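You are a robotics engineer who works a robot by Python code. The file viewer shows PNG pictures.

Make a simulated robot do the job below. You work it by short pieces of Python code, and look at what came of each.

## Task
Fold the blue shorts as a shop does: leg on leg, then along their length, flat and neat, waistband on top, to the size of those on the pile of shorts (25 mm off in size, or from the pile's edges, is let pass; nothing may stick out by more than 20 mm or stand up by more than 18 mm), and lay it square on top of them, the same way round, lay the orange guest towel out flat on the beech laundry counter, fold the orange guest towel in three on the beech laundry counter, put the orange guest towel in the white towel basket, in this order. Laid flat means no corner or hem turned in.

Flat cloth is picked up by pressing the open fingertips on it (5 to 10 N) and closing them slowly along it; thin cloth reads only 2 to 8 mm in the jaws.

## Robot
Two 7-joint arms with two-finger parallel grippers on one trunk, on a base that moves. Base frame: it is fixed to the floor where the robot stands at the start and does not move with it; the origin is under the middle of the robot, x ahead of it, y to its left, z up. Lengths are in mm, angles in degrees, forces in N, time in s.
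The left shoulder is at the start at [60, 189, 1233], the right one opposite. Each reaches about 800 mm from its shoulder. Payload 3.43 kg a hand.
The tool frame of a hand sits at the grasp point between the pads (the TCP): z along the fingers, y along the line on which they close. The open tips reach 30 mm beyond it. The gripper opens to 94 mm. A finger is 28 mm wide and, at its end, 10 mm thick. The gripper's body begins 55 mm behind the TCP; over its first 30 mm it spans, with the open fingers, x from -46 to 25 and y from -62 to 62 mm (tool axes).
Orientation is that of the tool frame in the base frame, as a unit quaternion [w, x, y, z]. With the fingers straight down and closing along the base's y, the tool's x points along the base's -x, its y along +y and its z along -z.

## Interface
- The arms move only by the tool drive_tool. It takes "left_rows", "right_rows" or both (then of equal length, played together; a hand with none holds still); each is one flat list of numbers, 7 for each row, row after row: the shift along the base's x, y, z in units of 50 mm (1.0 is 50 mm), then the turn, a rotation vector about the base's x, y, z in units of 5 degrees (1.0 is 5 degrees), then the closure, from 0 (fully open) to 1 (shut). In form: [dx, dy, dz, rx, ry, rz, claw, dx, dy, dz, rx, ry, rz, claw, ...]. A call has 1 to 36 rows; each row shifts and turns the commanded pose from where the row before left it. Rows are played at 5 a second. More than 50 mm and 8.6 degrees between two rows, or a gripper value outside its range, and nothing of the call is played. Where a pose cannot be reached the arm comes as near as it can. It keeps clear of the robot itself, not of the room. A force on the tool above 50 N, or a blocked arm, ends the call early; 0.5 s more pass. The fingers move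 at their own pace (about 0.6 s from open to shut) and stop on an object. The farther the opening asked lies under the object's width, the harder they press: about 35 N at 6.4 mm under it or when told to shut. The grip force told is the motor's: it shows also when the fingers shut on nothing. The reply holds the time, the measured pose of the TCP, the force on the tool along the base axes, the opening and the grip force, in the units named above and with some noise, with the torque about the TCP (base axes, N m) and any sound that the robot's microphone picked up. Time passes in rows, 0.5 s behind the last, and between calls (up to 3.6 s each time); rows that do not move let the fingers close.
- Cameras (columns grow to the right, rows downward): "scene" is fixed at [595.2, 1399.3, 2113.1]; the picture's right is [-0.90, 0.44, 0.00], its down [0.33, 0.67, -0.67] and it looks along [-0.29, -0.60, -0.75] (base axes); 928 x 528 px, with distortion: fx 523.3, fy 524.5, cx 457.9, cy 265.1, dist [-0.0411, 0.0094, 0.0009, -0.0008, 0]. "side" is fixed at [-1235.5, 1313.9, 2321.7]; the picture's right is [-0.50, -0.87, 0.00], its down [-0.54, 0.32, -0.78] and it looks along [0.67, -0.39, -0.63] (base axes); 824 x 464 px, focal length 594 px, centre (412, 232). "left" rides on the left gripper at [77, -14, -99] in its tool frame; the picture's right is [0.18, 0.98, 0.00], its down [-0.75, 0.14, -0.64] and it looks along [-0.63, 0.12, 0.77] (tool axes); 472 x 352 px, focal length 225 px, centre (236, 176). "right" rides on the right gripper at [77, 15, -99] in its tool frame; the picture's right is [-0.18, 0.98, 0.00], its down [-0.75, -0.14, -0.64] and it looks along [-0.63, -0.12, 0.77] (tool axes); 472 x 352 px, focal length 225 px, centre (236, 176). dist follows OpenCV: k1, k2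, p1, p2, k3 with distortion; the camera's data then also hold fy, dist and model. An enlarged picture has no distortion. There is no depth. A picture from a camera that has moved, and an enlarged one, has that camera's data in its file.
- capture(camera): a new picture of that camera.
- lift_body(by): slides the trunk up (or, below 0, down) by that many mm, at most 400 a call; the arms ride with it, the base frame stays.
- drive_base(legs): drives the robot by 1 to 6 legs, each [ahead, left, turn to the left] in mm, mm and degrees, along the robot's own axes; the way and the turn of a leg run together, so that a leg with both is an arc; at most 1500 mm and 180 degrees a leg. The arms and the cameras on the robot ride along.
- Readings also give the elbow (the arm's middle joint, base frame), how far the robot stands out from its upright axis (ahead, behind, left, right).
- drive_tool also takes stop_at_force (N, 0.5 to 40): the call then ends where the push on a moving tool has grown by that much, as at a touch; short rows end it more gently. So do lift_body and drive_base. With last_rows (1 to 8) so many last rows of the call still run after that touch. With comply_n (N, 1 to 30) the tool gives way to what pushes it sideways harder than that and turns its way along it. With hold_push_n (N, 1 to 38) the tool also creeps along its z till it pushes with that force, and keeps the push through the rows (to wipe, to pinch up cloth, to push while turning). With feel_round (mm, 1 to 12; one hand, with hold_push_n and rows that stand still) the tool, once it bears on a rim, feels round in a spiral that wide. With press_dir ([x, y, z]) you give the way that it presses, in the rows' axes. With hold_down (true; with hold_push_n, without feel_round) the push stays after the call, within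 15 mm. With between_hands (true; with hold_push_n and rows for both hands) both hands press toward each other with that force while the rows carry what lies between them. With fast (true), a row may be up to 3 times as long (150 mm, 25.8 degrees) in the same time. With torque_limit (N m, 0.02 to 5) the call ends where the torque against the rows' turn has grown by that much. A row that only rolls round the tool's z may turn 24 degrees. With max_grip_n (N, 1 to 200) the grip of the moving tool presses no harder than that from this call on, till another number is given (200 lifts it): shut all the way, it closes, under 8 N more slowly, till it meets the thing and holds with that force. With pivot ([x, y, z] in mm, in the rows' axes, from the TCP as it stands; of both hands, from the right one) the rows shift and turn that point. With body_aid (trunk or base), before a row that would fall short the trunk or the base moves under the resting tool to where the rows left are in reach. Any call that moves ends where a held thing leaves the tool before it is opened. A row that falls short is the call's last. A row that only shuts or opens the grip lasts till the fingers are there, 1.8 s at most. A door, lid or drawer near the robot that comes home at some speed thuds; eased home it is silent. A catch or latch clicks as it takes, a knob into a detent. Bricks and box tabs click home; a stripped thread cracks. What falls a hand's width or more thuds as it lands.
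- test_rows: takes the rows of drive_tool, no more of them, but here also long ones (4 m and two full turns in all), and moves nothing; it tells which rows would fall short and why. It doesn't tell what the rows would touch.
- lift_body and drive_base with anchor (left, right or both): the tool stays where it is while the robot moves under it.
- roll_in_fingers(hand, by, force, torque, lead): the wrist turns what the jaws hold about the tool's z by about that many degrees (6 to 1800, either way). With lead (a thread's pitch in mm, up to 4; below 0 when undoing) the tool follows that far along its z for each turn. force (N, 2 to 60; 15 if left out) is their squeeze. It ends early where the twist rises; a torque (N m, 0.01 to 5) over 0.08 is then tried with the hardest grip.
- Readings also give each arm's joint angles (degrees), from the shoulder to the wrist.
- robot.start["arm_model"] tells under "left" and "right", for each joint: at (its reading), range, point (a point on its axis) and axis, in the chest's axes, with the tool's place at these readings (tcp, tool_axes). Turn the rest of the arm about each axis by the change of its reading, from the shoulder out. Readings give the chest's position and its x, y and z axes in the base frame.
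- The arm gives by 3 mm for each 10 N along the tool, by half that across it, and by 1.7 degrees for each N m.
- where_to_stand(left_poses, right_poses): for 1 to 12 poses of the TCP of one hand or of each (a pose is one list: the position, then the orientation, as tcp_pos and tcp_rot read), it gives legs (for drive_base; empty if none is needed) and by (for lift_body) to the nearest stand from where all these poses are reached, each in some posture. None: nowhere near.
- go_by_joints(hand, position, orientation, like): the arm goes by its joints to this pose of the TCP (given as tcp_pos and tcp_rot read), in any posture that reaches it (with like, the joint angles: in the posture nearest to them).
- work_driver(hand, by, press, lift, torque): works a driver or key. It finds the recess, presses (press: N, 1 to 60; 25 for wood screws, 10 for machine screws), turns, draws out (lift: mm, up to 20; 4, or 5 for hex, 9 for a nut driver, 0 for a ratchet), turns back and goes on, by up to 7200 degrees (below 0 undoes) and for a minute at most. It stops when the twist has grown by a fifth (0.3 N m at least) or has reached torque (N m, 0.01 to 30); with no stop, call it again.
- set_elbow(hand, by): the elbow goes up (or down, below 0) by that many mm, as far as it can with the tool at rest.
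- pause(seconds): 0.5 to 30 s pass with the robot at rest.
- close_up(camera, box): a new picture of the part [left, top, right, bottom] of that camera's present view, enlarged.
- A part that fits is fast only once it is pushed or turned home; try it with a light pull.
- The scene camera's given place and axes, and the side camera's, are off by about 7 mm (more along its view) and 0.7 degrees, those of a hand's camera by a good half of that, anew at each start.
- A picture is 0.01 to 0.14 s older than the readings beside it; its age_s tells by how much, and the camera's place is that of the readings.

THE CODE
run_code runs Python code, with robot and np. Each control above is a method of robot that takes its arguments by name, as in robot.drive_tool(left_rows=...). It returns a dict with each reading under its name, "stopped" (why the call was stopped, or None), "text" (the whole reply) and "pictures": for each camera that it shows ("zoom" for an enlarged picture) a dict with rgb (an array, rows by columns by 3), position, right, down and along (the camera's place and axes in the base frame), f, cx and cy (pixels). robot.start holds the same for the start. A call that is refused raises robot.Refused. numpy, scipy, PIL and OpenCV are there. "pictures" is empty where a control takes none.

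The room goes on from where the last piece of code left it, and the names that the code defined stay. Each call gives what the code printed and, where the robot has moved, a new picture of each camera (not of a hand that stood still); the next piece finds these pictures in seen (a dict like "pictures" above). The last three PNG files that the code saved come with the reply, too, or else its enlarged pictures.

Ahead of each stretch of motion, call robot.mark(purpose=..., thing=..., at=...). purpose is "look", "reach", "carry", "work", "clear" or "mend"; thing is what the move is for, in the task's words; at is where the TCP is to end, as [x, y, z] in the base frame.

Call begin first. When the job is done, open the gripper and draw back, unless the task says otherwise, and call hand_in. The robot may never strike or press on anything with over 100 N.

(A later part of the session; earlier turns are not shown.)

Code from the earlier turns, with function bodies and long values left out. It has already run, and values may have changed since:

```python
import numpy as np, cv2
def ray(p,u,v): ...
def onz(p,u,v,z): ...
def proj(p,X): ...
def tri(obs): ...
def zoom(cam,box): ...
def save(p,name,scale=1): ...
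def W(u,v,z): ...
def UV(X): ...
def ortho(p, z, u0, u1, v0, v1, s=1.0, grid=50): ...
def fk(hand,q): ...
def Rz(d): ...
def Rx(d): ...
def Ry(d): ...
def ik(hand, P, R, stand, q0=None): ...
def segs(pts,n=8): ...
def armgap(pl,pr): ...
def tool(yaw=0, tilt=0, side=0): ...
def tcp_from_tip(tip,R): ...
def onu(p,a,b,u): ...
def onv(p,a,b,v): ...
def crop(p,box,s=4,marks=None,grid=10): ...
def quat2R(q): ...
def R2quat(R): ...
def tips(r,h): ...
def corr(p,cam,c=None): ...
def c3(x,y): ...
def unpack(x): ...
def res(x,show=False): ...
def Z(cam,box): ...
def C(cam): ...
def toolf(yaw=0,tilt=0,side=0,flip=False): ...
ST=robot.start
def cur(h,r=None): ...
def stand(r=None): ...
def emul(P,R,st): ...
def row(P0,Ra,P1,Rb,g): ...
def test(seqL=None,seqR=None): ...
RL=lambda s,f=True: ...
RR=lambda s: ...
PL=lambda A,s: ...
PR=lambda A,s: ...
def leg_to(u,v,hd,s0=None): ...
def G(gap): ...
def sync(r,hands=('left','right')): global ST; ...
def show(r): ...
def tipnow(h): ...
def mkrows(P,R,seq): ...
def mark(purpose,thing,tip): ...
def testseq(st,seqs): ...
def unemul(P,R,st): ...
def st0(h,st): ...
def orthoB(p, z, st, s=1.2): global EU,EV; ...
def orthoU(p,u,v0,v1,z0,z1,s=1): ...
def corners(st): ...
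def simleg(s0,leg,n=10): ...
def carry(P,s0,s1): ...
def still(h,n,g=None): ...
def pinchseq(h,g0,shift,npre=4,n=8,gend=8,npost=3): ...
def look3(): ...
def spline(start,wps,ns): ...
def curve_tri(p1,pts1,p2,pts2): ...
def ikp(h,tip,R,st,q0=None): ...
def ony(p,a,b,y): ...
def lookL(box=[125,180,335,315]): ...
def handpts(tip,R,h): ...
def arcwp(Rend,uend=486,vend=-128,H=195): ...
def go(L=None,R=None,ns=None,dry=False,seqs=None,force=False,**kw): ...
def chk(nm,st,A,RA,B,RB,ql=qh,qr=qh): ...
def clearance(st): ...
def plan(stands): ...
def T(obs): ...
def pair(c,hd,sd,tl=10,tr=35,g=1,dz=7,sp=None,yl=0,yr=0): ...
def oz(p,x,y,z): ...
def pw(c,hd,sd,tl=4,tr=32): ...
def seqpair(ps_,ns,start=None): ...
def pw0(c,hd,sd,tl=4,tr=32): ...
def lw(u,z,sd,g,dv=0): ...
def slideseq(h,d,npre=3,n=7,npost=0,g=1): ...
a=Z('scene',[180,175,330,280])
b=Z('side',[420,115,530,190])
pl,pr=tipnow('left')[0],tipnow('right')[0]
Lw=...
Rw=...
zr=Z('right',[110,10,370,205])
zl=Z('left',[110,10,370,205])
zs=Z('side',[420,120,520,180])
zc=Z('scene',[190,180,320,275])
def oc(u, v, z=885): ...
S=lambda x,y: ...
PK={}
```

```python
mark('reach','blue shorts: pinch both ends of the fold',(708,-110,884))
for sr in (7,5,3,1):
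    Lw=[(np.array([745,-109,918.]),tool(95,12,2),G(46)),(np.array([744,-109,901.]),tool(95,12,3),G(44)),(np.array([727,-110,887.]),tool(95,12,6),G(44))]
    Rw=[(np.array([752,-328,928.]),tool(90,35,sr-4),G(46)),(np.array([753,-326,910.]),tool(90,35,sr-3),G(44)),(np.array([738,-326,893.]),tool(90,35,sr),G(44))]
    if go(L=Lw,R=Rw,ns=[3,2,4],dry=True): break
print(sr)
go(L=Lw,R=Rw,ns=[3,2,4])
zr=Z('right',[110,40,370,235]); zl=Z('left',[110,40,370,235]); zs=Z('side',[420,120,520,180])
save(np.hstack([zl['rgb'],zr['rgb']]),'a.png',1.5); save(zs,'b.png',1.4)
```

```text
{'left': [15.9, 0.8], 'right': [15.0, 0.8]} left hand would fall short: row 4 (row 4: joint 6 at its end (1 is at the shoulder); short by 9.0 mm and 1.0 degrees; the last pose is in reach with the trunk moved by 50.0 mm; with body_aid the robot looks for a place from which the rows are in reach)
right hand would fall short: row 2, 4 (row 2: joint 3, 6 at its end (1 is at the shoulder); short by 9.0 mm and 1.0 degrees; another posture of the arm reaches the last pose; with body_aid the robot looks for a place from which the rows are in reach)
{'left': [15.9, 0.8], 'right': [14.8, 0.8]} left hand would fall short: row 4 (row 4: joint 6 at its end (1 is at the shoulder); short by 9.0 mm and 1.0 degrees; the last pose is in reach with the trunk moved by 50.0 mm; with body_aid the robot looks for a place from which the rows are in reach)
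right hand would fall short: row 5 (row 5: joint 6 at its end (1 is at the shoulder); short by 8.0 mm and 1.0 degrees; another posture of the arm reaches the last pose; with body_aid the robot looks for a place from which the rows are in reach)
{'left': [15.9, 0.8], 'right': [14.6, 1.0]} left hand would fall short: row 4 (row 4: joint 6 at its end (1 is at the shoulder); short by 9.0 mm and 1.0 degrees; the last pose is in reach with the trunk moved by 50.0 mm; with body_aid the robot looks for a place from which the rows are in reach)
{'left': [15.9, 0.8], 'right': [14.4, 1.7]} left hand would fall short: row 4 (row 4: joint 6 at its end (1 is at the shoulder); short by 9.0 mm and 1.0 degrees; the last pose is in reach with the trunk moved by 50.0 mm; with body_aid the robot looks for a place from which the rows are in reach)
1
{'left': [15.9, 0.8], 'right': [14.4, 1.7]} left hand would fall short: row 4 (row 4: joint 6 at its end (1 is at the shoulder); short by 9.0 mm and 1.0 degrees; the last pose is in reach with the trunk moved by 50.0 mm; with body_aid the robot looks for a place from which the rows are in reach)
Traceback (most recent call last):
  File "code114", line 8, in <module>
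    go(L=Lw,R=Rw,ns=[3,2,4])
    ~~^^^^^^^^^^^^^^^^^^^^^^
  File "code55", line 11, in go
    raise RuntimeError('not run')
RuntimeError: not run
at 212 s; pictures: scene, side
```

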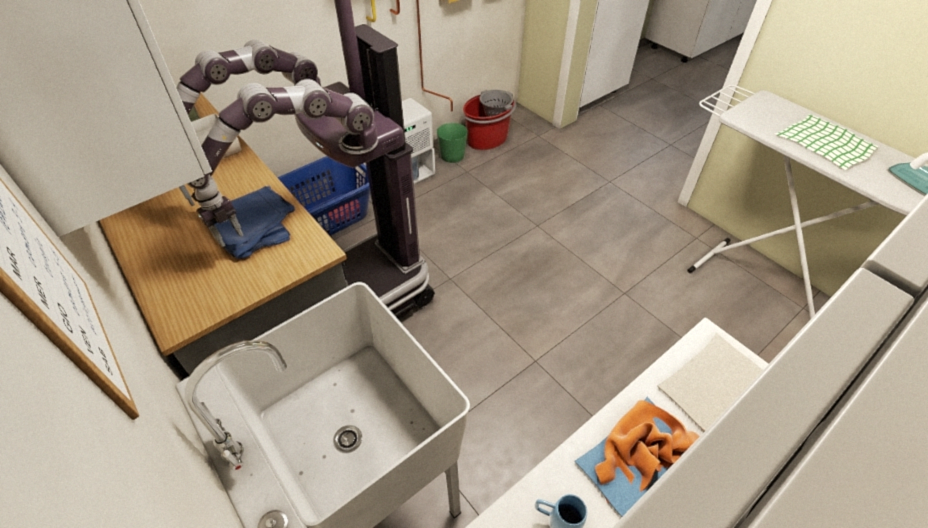

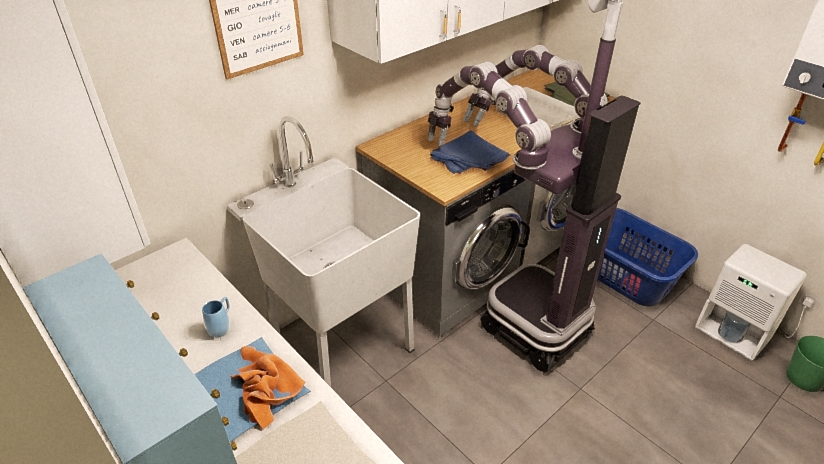

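```python
ok=False
for sl,sr in ((6,6),(5,5),(5,4),(4,3)):
    Lw=[(np.array([745,-109,918.]),tool(95,12,-1),G(46)),(np.array([744,-109,902.]),tool(95,12,0),G(44)),(np.array([727,-110,887.]),tool(95,12,sl),G(44))]
    Rw=[(np.array([752,-328,928.]),tool(90,35,-2),G(46)),(np.array([753,-326,911.]),tool(90,35,-1),G(44)),(np.array([738,-326,893.]),tool(90,35,sr),G(44))]
    ok=go(L=Lw,R=Rw,ns=[3,2,4],dry=True)
    if ok: break
print(sl,sr)
go(L=Lw,R=Rw,ns=[3,2,4])
zr=Z('right',[110,40,370,235]); zl=Z('left',[110,40,370,235]); zs=Z('side',[420,120,520,180])
save(np.hstack([zl['rgb'],zr['rgb']]),'a.png',1.5); save(zs,'b.png',1.4)
```

```text
{'left': [15.6, 1.5], 'right': [14.5, 1.8]} right hand would fall short: row 8 (row 8: joint 6 at its end (1 is at the shoulder); short by 3.0 mm and 1.0 degrees; another posture of the arm reaches the last pose; with body_aid the robot looks for a place from which the rows are in reach)
{'left': [15.6, 1.3], 'right': [14.5, 1.5]} every row is in reach
5 5
left rows 9 max step 16 mm 1.3 deg
right rows 9 max step 15 mm 1.5 deg
t 214.3 stopped: None stand [ 160.2 -302.5    0.  1194.6]
  left tip [ 727.  -109.5  887. ] z [-0.1, 0.2, -0.97] y [-0.99, -0.09, 0.09] gap 44.9 F [-0.1 -0.3  0.7] q [-4.0, 65.0, 7.0, 60.0, -13.0, 55.0, 107.0]
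  right tip [ 739.6 -326.3  895.2] z [-0.05, 0.57, -0.82] y [-1.0, -0.0, 0.07] gap 45.2 F [-0.6 -2.2  2. ] q [-4.0, 70.0, 6.0, 58.0, 44.0, 56.0, -114.0]
   left joints allow a turn about the tool's z of: [280.0, -60.0] | right joints allow a turn about the tool's z of: [280.0, -50.0] | stops so far: 1
at 214 s; pictures: scene, right, left, side, a.png, b.png
```

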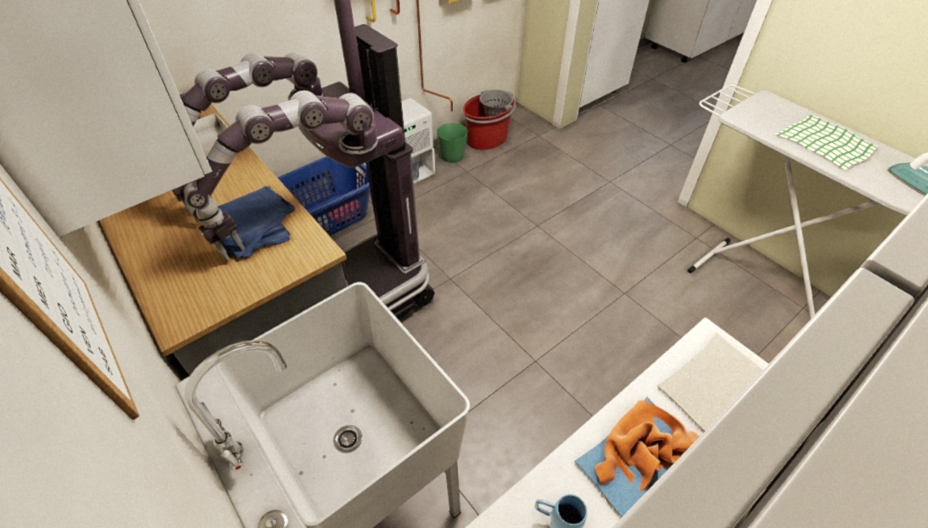

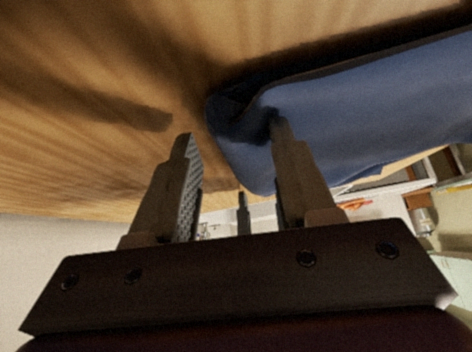

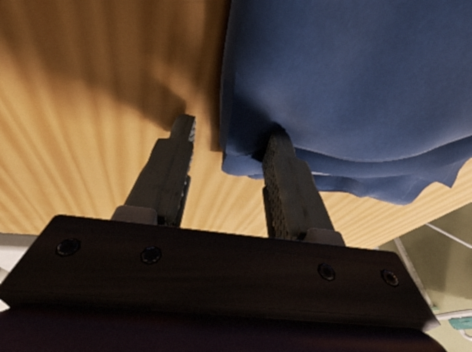

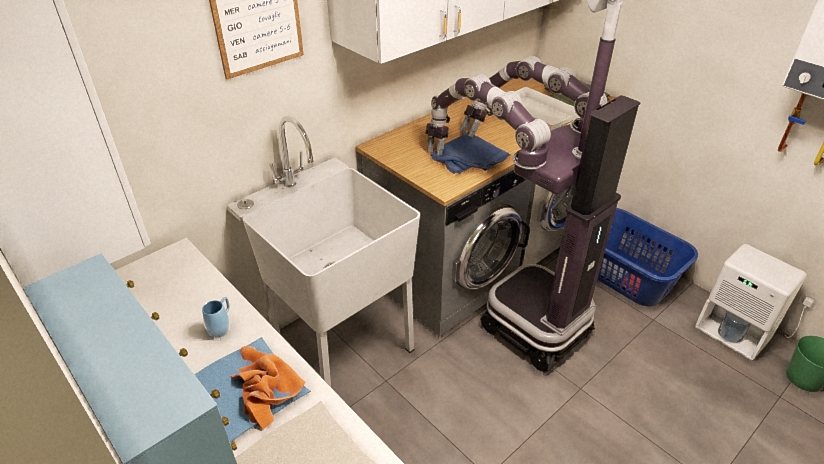

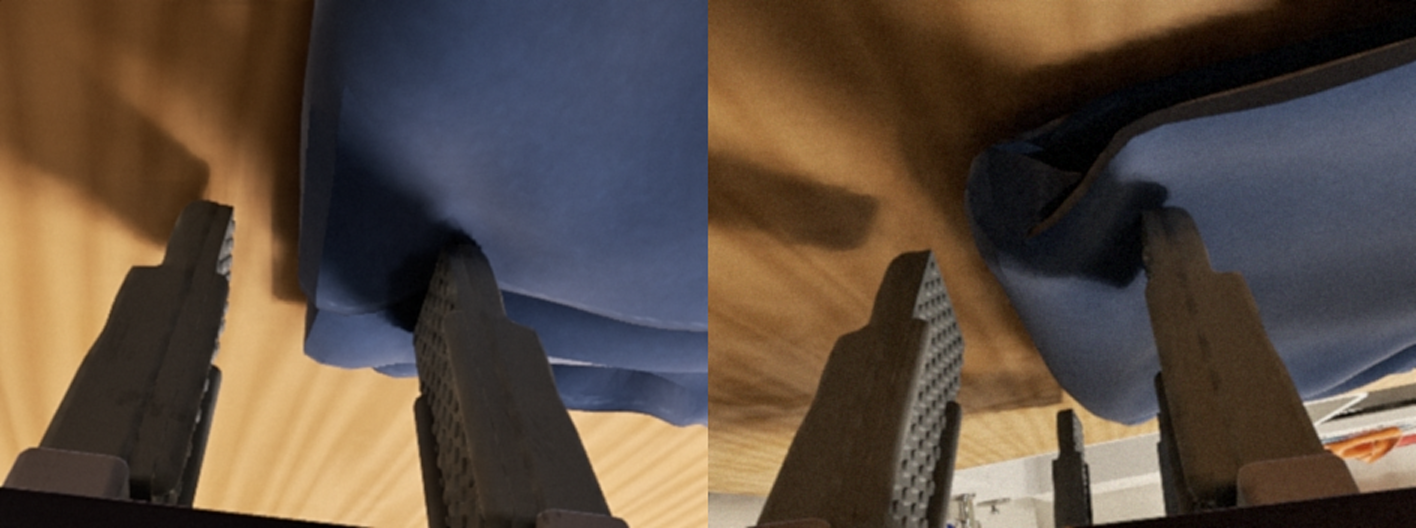

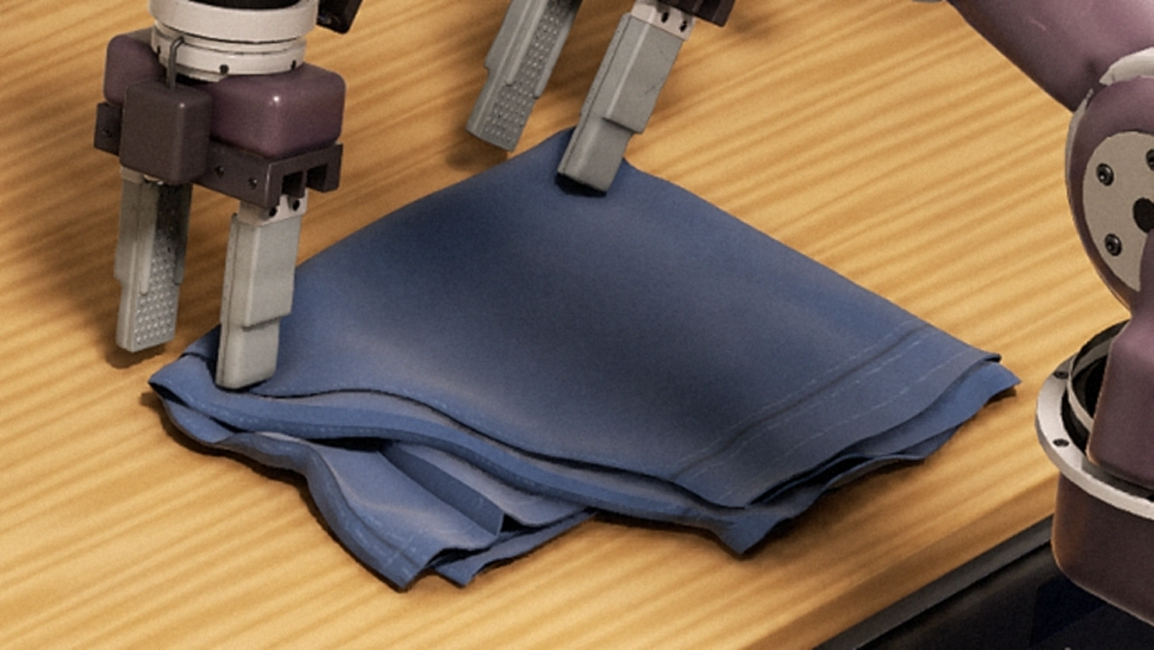

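```python
mark('work','blue shorts: pull the waistband to set the folded length',(477,-208,882))
pl,pr=tipnow('left')[0],tipnow('right')[0]
Lw=[(pl+[0,0,32],tool(95,12,0),G(44)),(np.array([610,-165,945.]),tool(93,8,0),G(20)),(np.array([508,-208,912.]),tool(93,3,0),1),(np.array([506,-208,884.]),tool(93,3,0),1)]
Rw=[(pr+[0,0,32],tool(90,35,-1),G(44)),(np.array([625,-332,950.]),tool(90,33,-1),G(20)),(np.array([521,-338,918.]),tool(90,31,0),1),(np.array([519,-335,888.]),tool(90,31,0),1)]
go(L=Lw,R=Rw,ns=[2,4,4,3])
go(seqs={h:slideseq(h,(-31,-1.5,0),npre=4,n=5) for h in ('left','right')},hold_push_n=4,press_dir=[0,0,-1])
zs=Z('side',[420,120,520,180]); zc=Z('scene',[190,180,320,275])
save(zs,'b.png',1.5); save(ortho(zc,885,420,820,-440,-20,2.2),'c.png')
```

```text
left rows 13 max step 43 mm 2.5 deg
right rows 13 max step 38 mm 2.4 deg
t 217.4 stopped: None stand [ 160.2 -302.5    0.  1194. ]
  left tip [ 505.9 -208.3  885.3] z [0.0, 0.05, -1.0] y [-1.0, -0.05, -0.0] gap 0.0 F [-0.3  0.3  1.1] q [-20.0, 25.0, 37.0, 109.0, -16.0, 11.0, 128.0]
  right tip [ 518.7 -336.1  888.6] z [-0.0, 0.52, -0.86] y [-1.0, -0.0, 0.0] gap 0.0 F [-0.3 -2.9  3.4] q [-7.0, 26.0, 45.0, 102.0, 86.0, 31.0, -166.0]
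   left joints allow a turn about the tool's z of: [320.0, -50.0] | right joints allow a turn about the tool's z of: [350.0, -40.0] | stops so far: 1
left rows 9 max step 8 mm 0.0 deg
right rows 9 max step 8 mm 0.0 deg
t 219.6 stopped: None stand [ 160.2 -302.5    0.  1194.2]
  left tip [ 475.2 -208.9  882.9] z [0.0, 0.05, -1.0] y [-1.0, -0.05, -0.01] gap 0.0 F [1.7 0.3 3.4] q [-22.0, 19.0, 45.0, 110.0, -22.0, 8.0, 137.0]
  right tip [ 488.  -337.4  888.4] z [-0.0, 0.52, -0.86] y [-1.0, 0.0, 0.0] gap 0.0 F [ 0.3 -2.   4.1] q [-8.0, 20.0, 52.0, 104.0, 92.0, 31.0, -173.0]
   left joints allow a turn about the tool's z of: [360.0, -40.0] | right joints allow a turn about the tool's z of: [360.0, -30.0] | stops so far: 1
at 220 s; pictures: scene, right, left, side, b.png, c.png
```

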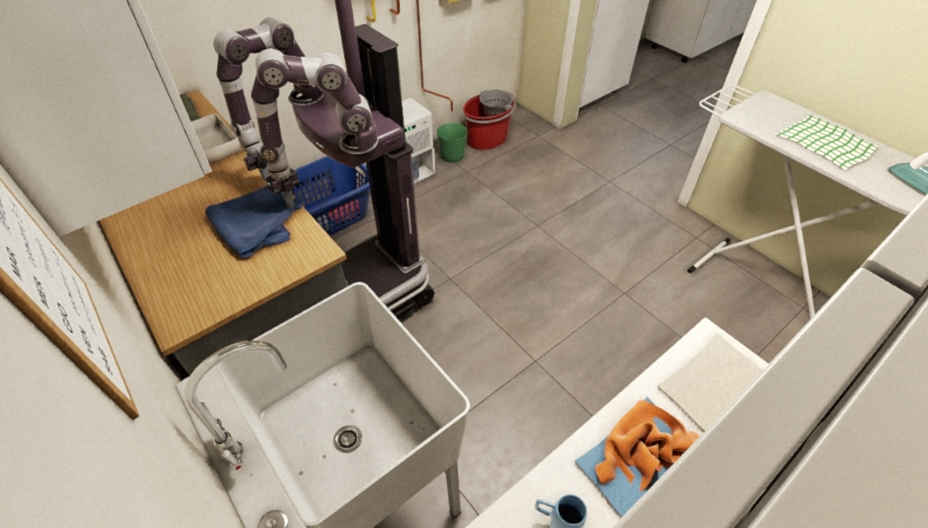

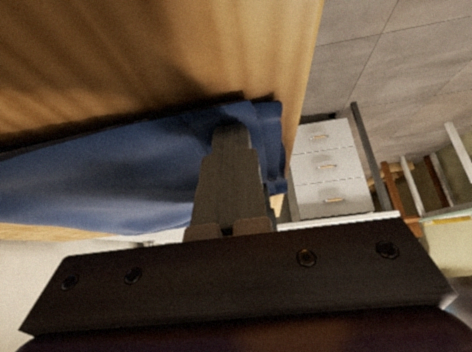

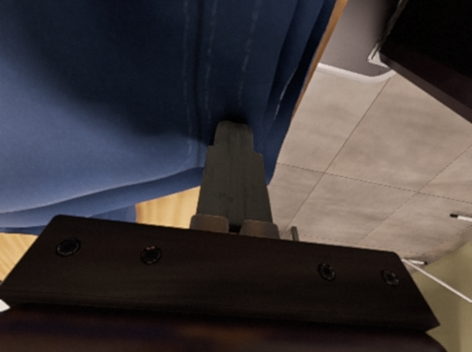

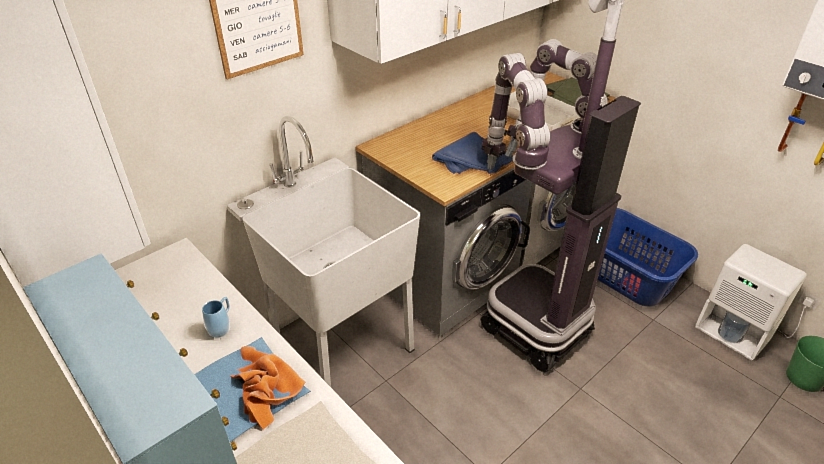

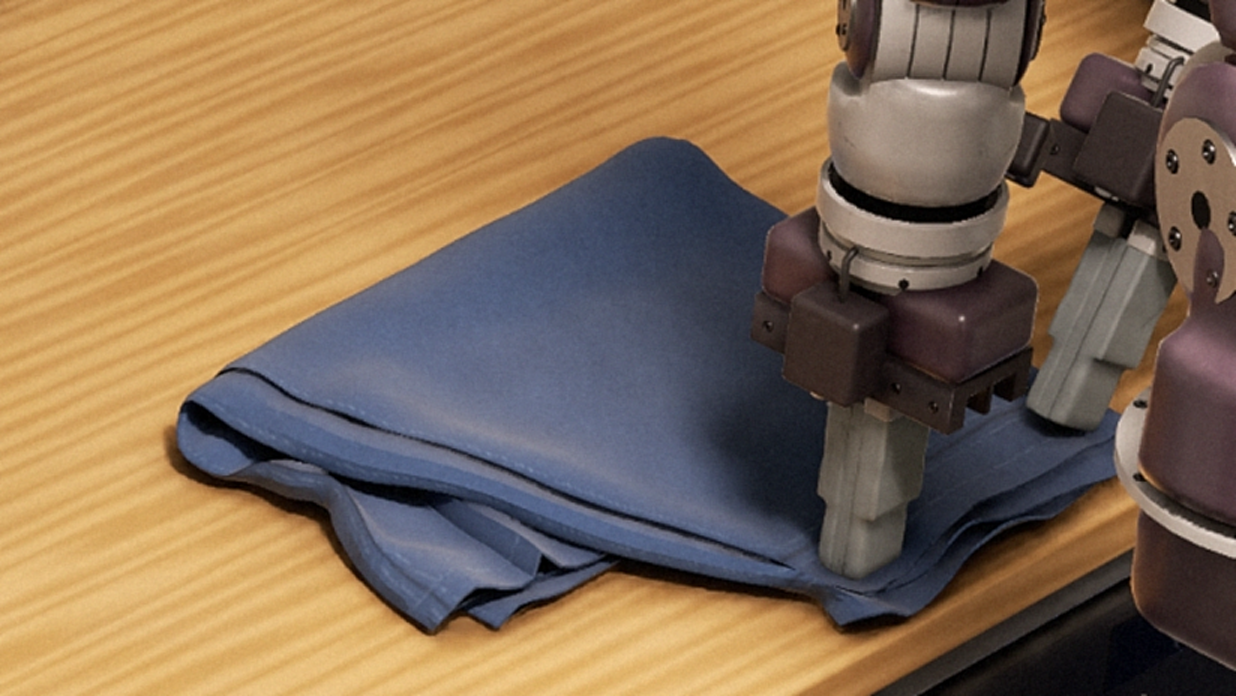

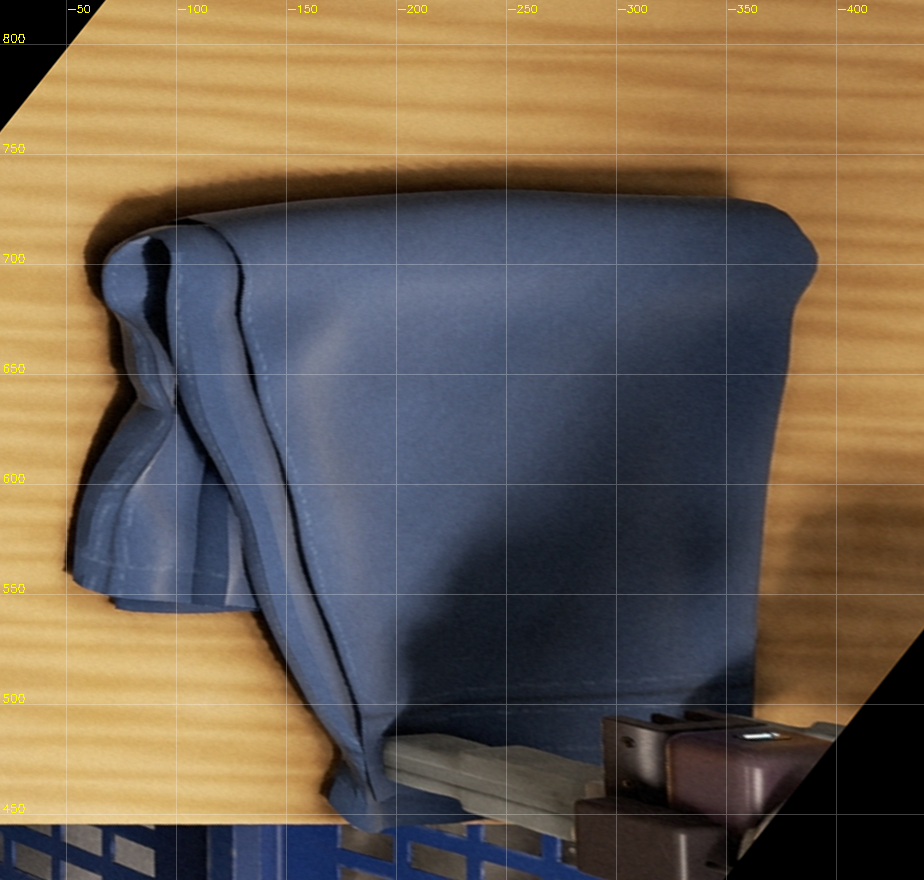

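```python
mark('reach','blue shorts: pinch both ends of the fold',(701,-111,884))
pl,pr=tipnow('left')[0],tipnow('right')[0]
Lw=[(pl+[3,0,30],tool(93,3,0),1),(np.array([610,-160,950.]),tool(94,8,0),G(25)),(np.array([716,-111,925.]),tool(95,12,1),G(44)),(np.array([719,-110,888.]),tool(95,12,6),G(44))]
Rw=[(pr+[3,0,30],tool(90,31,0),1),(np.array([620,-332,958.]),tool(90,33,0),G(25)),(np.array([726,-328,935.]),tool(90,35,1),G(44)),(np.array([729,-326,894.]),tool(90,35,6),G(44))]
go(L=Lw,R=Rw,ns=[2,4,5,4])
sq={'left':pinchseq('left',44,[-18,-1.5,0],npre=4,n=7),'right':pinchseq('right',44,[-18,0,0],npre=4,n=7)}
go(seqs=sq,hold_push_n=6,press_dir=[0,0,-1])
zr=Z('right',[110,40,370,235]); zl=Z('left',[110,40,370,235]); zs=Z('side',[420,120,520,180]); zc=Z('scene',[190,180,320,275])
save(np.hstack([zl['rgb'],zr['rgb']]),'a.png',1.5); save(zs,'b.png',1.5); save(ortho(zc,885,420,820,-440,-20,2.2),'c.png')
```

```text
left rows 15 max step 46 mm 1.3 deg
right rows 15 max step 43 mm 1.3 deg
t 223.9 stopped: None stand [ 160.1 -302.5    0.  1198.2]
  left tip [ 718.4 -110.2  887.2] z [-0.12, 0.2, -0.97] y [-0.99, -0.09, 0.11] gap 44.1 F [-0.4  0.1  1.2] q [-4.0, 63.0, 12.0, 58.0, -13.0, 56.0, 107.0]
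  right tip [ 727.2 -325.3  893.2] z [-0.08, 0.57, -0.82] y [-1.0, 0.0, 0.09] gap 44.1 F [-0.4 -2.5  2.7] q [-4.0, 68.0, 11.0, 57.0, 44.0, 56.0, -114.0]
   left joints allow a turn about the tool's z of: [280.0, -60.0] | right joints allow a turn about the tool's z of: [0.0, 0.0] | stops so far: 1
left rows 14 max step 3 mm 0.0 deg
right rows 14 max step 3 mm 0.0 deg
t 224.5 stopped: None stand [ 160.1 -302.5    0.  1198.2]
  left tip [ 718.3 -110.3  885.1] z [-0.12, 0.2, -0.97] y [-0.99, -0.09, 0.11] gap 44.1 F [-0.  -0.1  1.9] q [-4.0, 63.0, 12.0, 58.0, -13.0, 55.0, 107.0]
  right tip [ 727.2 -325.4  892.7] z [-0.08, 0.57, -0.82] y [-1.0, 0.0, 0.09] gap 44.1 F [-0.9 -2.5  2.5] q [-4.0, 68.0, 11.0, 57.0, 44.0, 56.0, -114.0]
   right hand out of reach, approached as far as the arm can: row 1 (row 1: joint 6 at its end (1 is at the shoulder); short by 0.0 mm and 0.0 degrees) | left joints allow a turn about the tool's z of: [280.0, -60.0] | right joints allow a turn about the tool's z of: [280.0, -50.0] | stops so far: 1
at 225 s; pictures: scene, right, left, side, a.png, b.png, c.png
```

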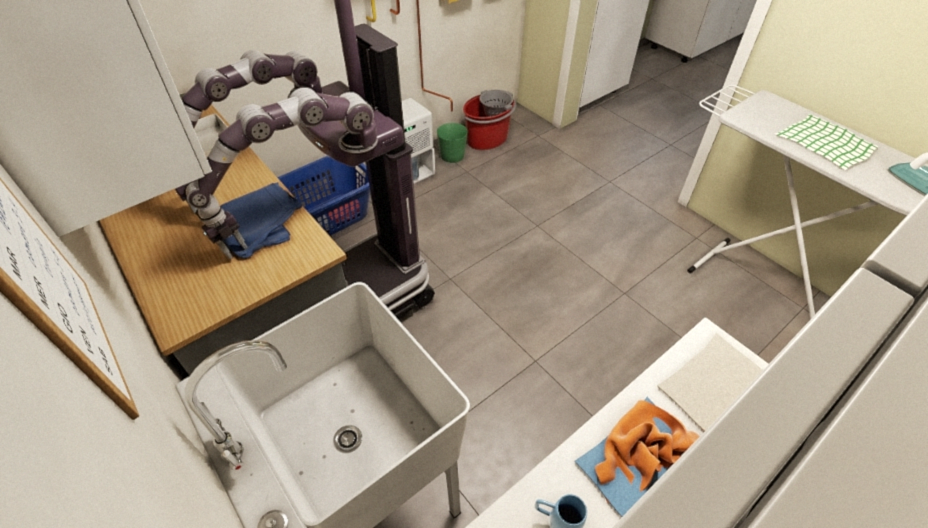

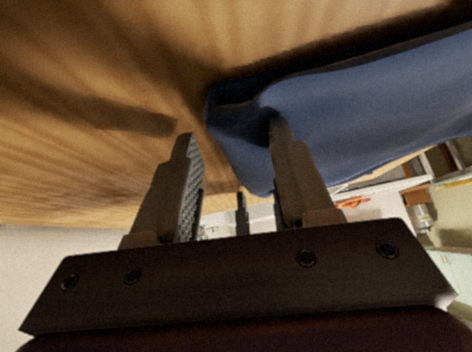

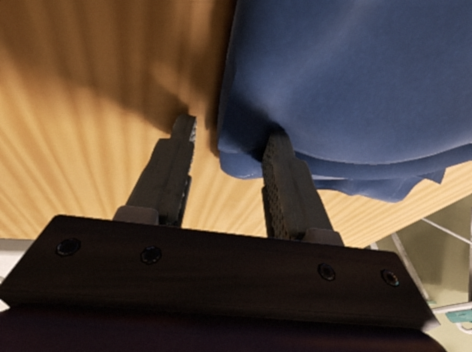

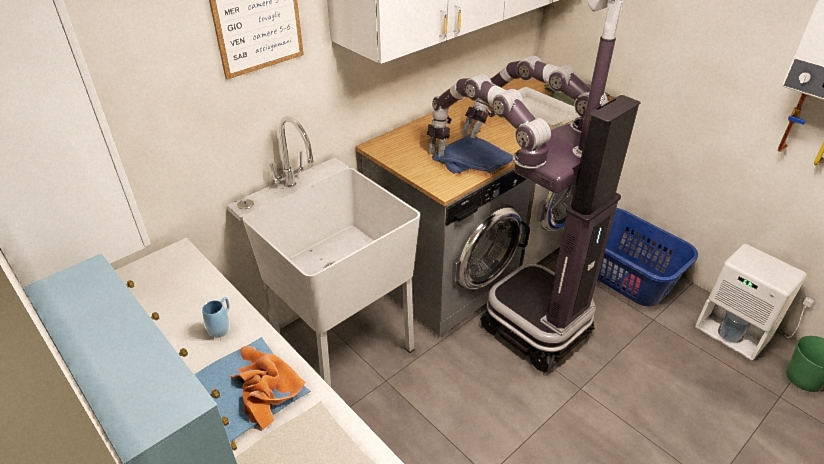

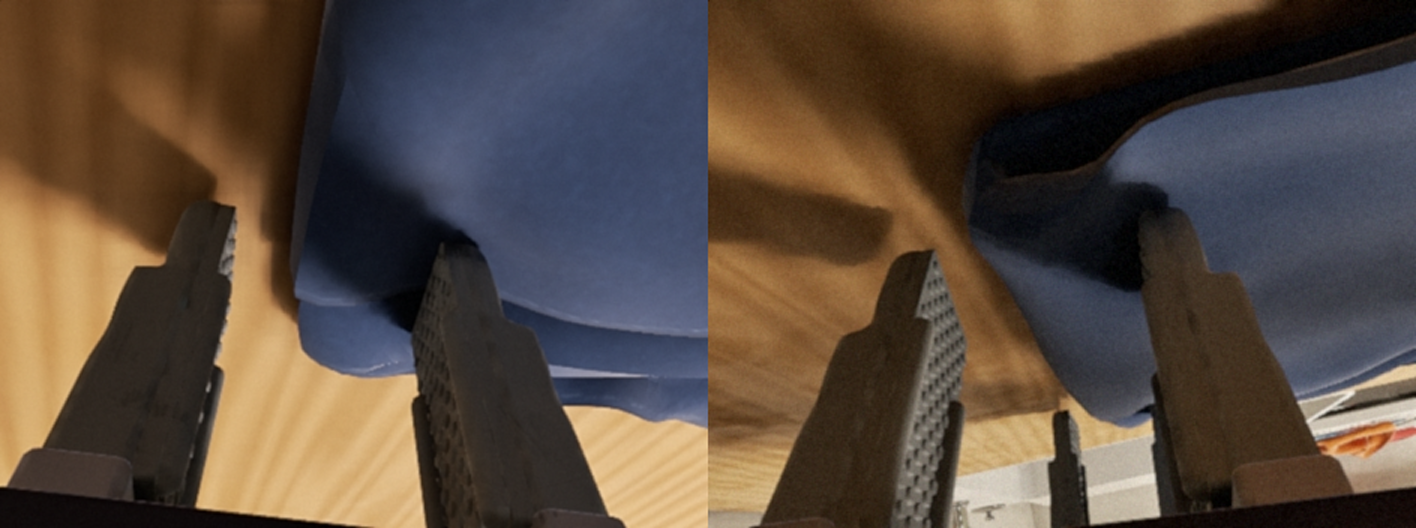

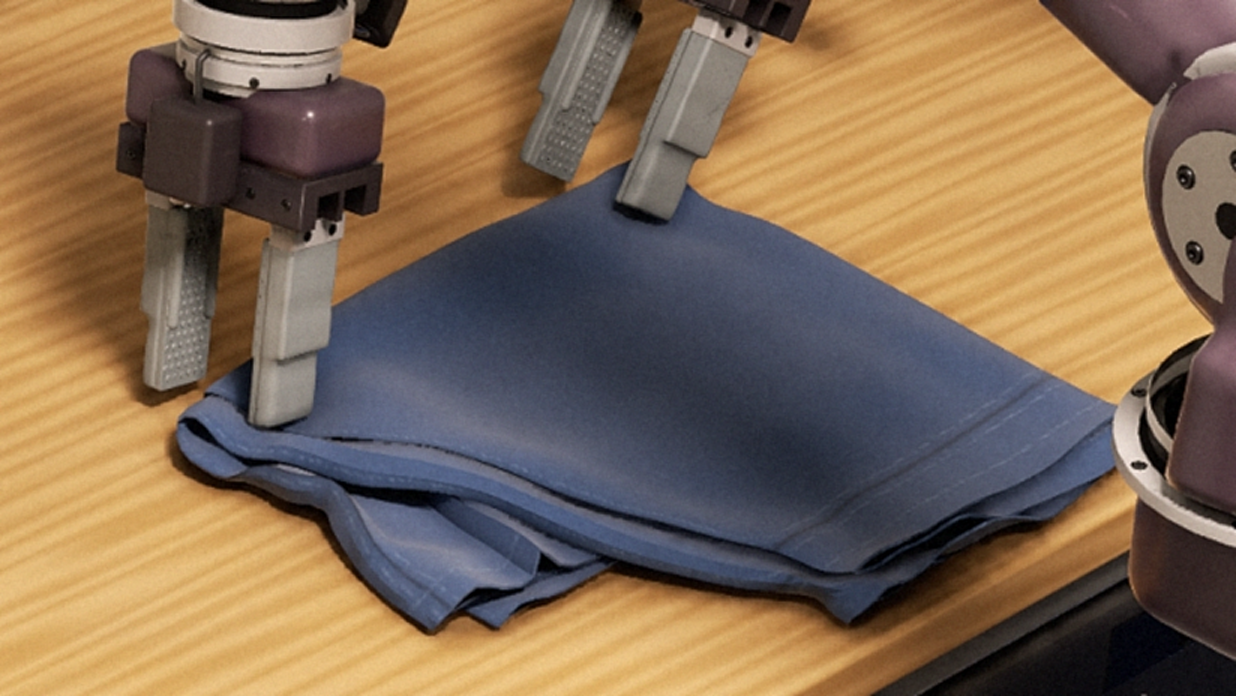

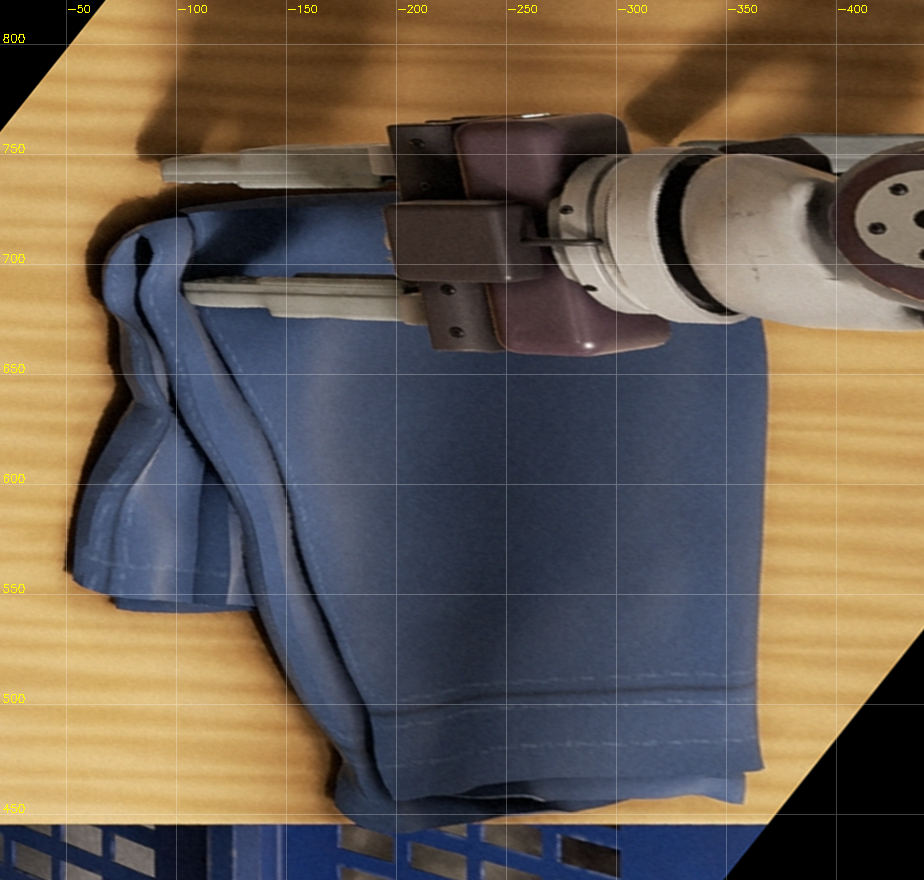

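```python
def pinch2(h,R,g0,shift,npre=4,n=7,gend=8,npost=3):
    t=tipnow(h)[0]; P=t-30*R[:,2]; s=[(P,R,G(g0))]*npre
    for k in range(1,n+1): s.append((P+np.array(shift)*k/n,R,G(g0+(gend-g0)*k/n)))
    return s+[(P+np.array(shift),R,1.0)]*npost
sq={'left':pinch2('left',tool(95,12,5.3),44,[-18,-1.5,0]),'right':pinch2('right',tool(89,35,3.3),44,[-18,0,0])}
go(seqs=sq,hold_push_n=6,press_dir=[0,0,-1])
zr=Z('right',[110,40,370,235]); zl=Z('left',[110,40,370,235]); zs=Z('side',[420,120,520,180]); zc=Z('scene',[190,180,320,275])
save(np.hstack([zl['rgb'],zr['rgb']]),'a.png',1.5); save(zs,'b.png',1.5); save(ortho(zc,885,420,820,-440,-20,2.2),'c.png')
```

```text
left rows 14 max step 3 mm 0.8 deg
right rows 14 max step 3 mm 2.3 deg
t 225.0 stopped: None stand [ 160.2 -302.5    0.  1198.2]
  left tip [ 718.6 -109.9  884.7] z [-0.11, 0.2, -0.97] y [-0.99, -0.09, 0.1] gap 44.1 F [-0.2 -0.7  2.2] q [-4.0, 63.0, 13.0, 58.0, -14.0, 54.0, 108.0]
  right tip [ 727.2 -325.4  892.7] z [-0.08, 0.57, -0.82] y [-1.0, 0.0, 0.09] gap 44.1 F [-0.7 -2.4  2.5] q [-4.0, 68.0, 11.0, 57.0, 44.0, 56.0, -114.0]
   right hand out of reach, approached as far as the arm can: row 1 (row 1: joint 6 at its end (1 is at the shoulder); short by 1.0 mm and 2.0 degrees) | left joints allow a turn about the tool's z of: [280.0, -60.0] | right joints allow a turn about the tool's z of: [280.0, -50.0] | stops so far: 1
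at 225 s; pictures: scene, side, a.png, b.png, c.png
```

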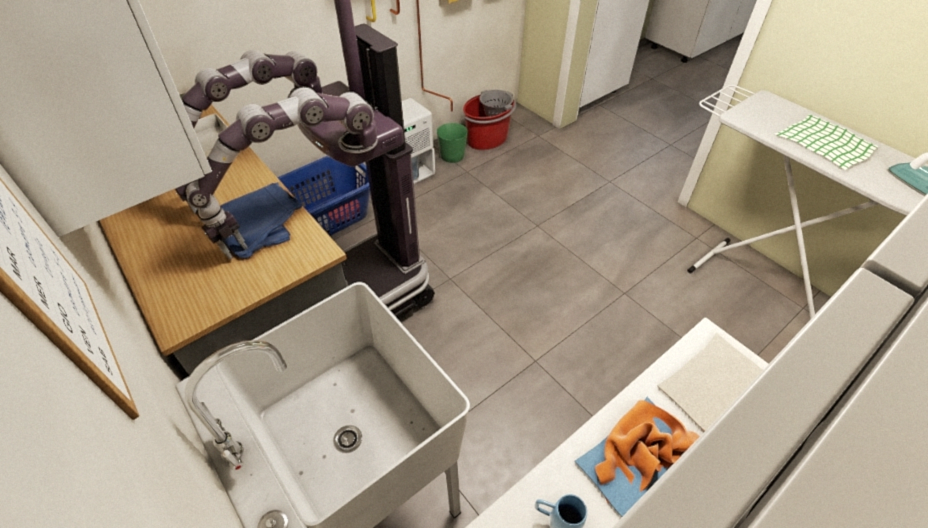

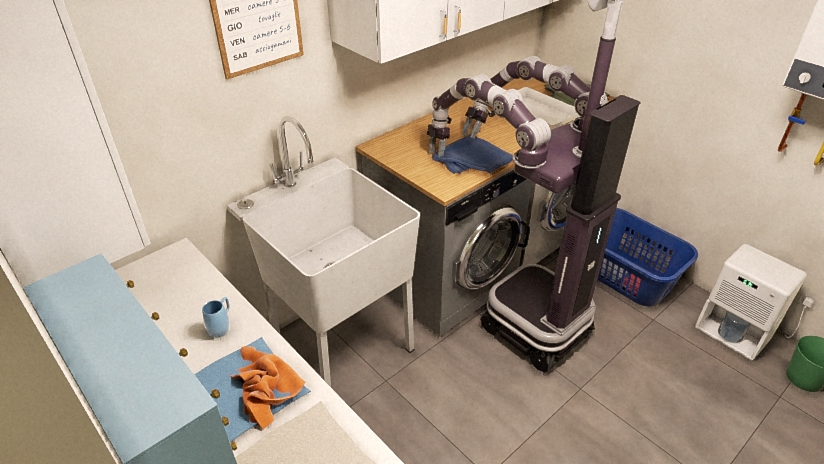

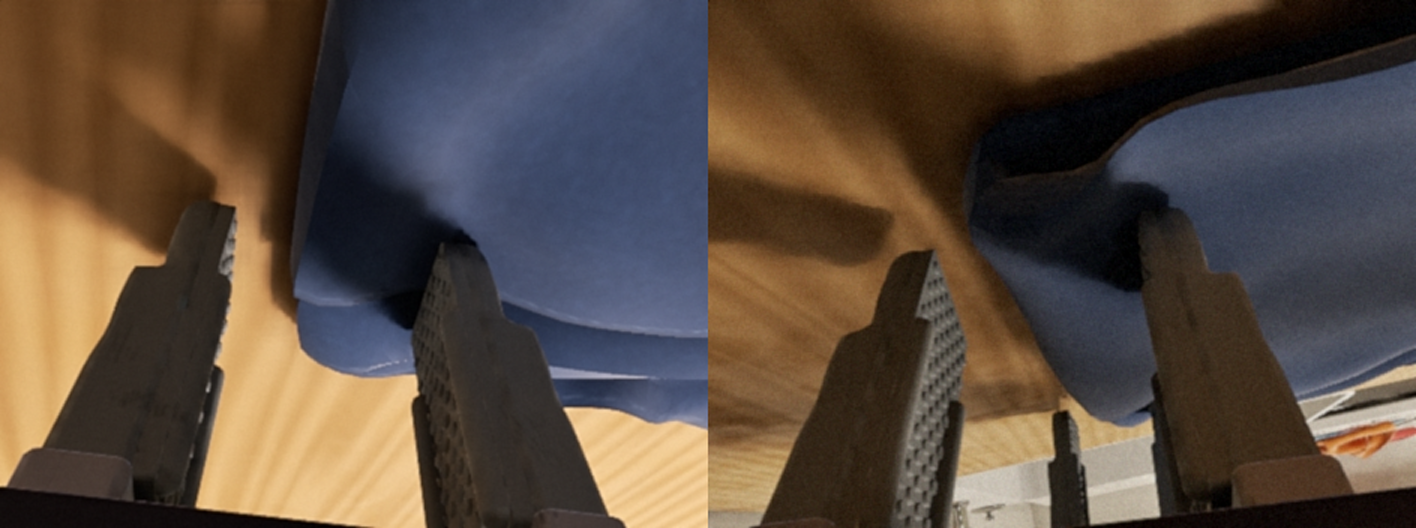

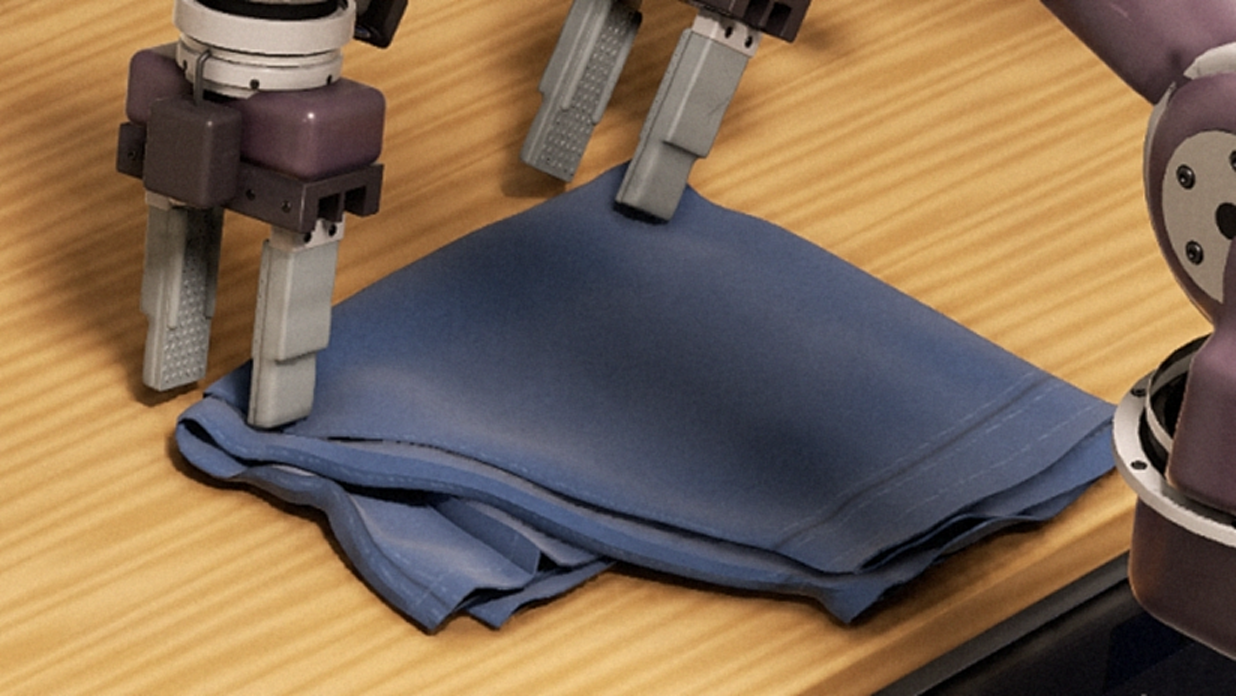

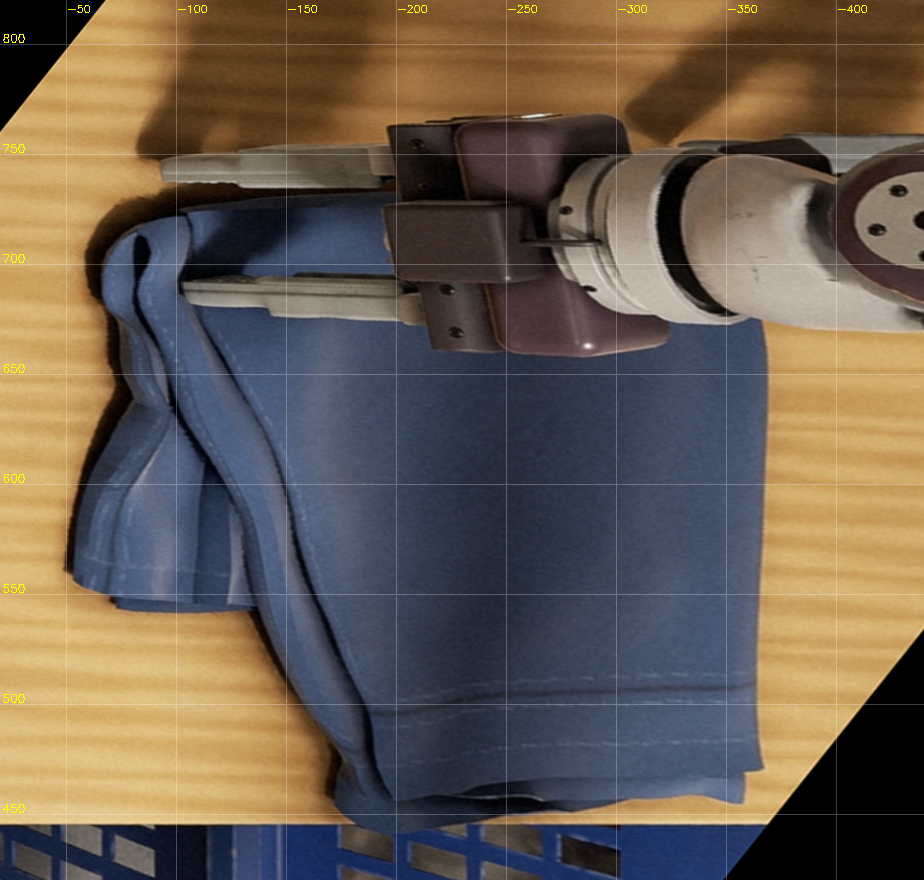

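```python
go(R=[(tipnow('right')[0]+[0,0,0.5],tool(85,35,3.5),G(44))],ns=[2])
assert ST['right_joint angles'][5]<54.5
sq={'left':pinchseq('left',44,[-18,-1.5,0],npre=3,n=7),'right':pinchseq('right',44,[-18,1.5,0],npre=3,n=7)}
go(seqs=sq,hold_push_n=6,press_dir=[0,0,-1])
zr=Z('right',[110,40,370,235]); zl=Z('left',[110,40,370,235]); zs=Z('side',[420,120,520,180]); zc=Z('scene',[190,180,320,275])
save(np.hstack([zl['rgb'],zr['rgb']]),'a.png',1.5); save(zs,'b.png',1.5); save(ortho(zc,885,420,820,-440,-20,2.2),'c.png')
```

```text
right rows 2 max step 1 mm 2.6 deg
t 225.7 stopped: None stand [ 160.2 -302.5    0.  1198.2]
  left tip [ 717.9 -110.4  884.4] z [-0.11, 0.2, -0.97] y [-0.99, -0.09, 0.1] gap 44.1 F [ 0.1 -0.2  1.9] q [-4.0, 63.0, 13.0, 58.0, -14.0, 54.0, 108.0]
  right tip [ 727.6 -325.3  892.7] z [0.0, 0.58, -0.82] y [-0.99, 0.09, 0.06] gap 44.5 F [-0.7 -2.6  1.9] q [-4.0, 63.0, 14.0, 63.0, 50.0, 49.0, -116.0]
   right joints allow a turn about the tool's z of: [290.0, -60.0] | stops so far: 1
left rows 13 max step 3 mm 0.0 deg
right rows 13 max step 3 mm 0.0 deg
t 228.6 stopped: None stand [ 160.1 -302.5    0.  1198.4]
  left tip [ 701.7 -113.1  888.1] z [-0.1, 0.2, -0.97] y [-0.99, -0.09, 0.09] gap 8.2 F [ 1.1 -1.8  7.5] q [-5.0, 58.0, 16.0, 64.0, -15.0, 50.0, 109.0]
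  right tip [ 710.1 -323.2  891.3] z [0.01, 0.59, -0.81] y [-0.99, 0.09, 0.05] gap 8.2 F [-0.3 -1.6  7.2] q [-4.0, 59.0, 18.0, 67.0, 53.0, 47.0, -121.0]
   left joints allow a turn about the tool's z of: [280.0, -60.0] | right joints allow a turn about the tool's z of: [290.0, -50.0] | stops so far: 1
at 229 s; pictures: scene, right, left, side, a.png, b.png, c.png
```

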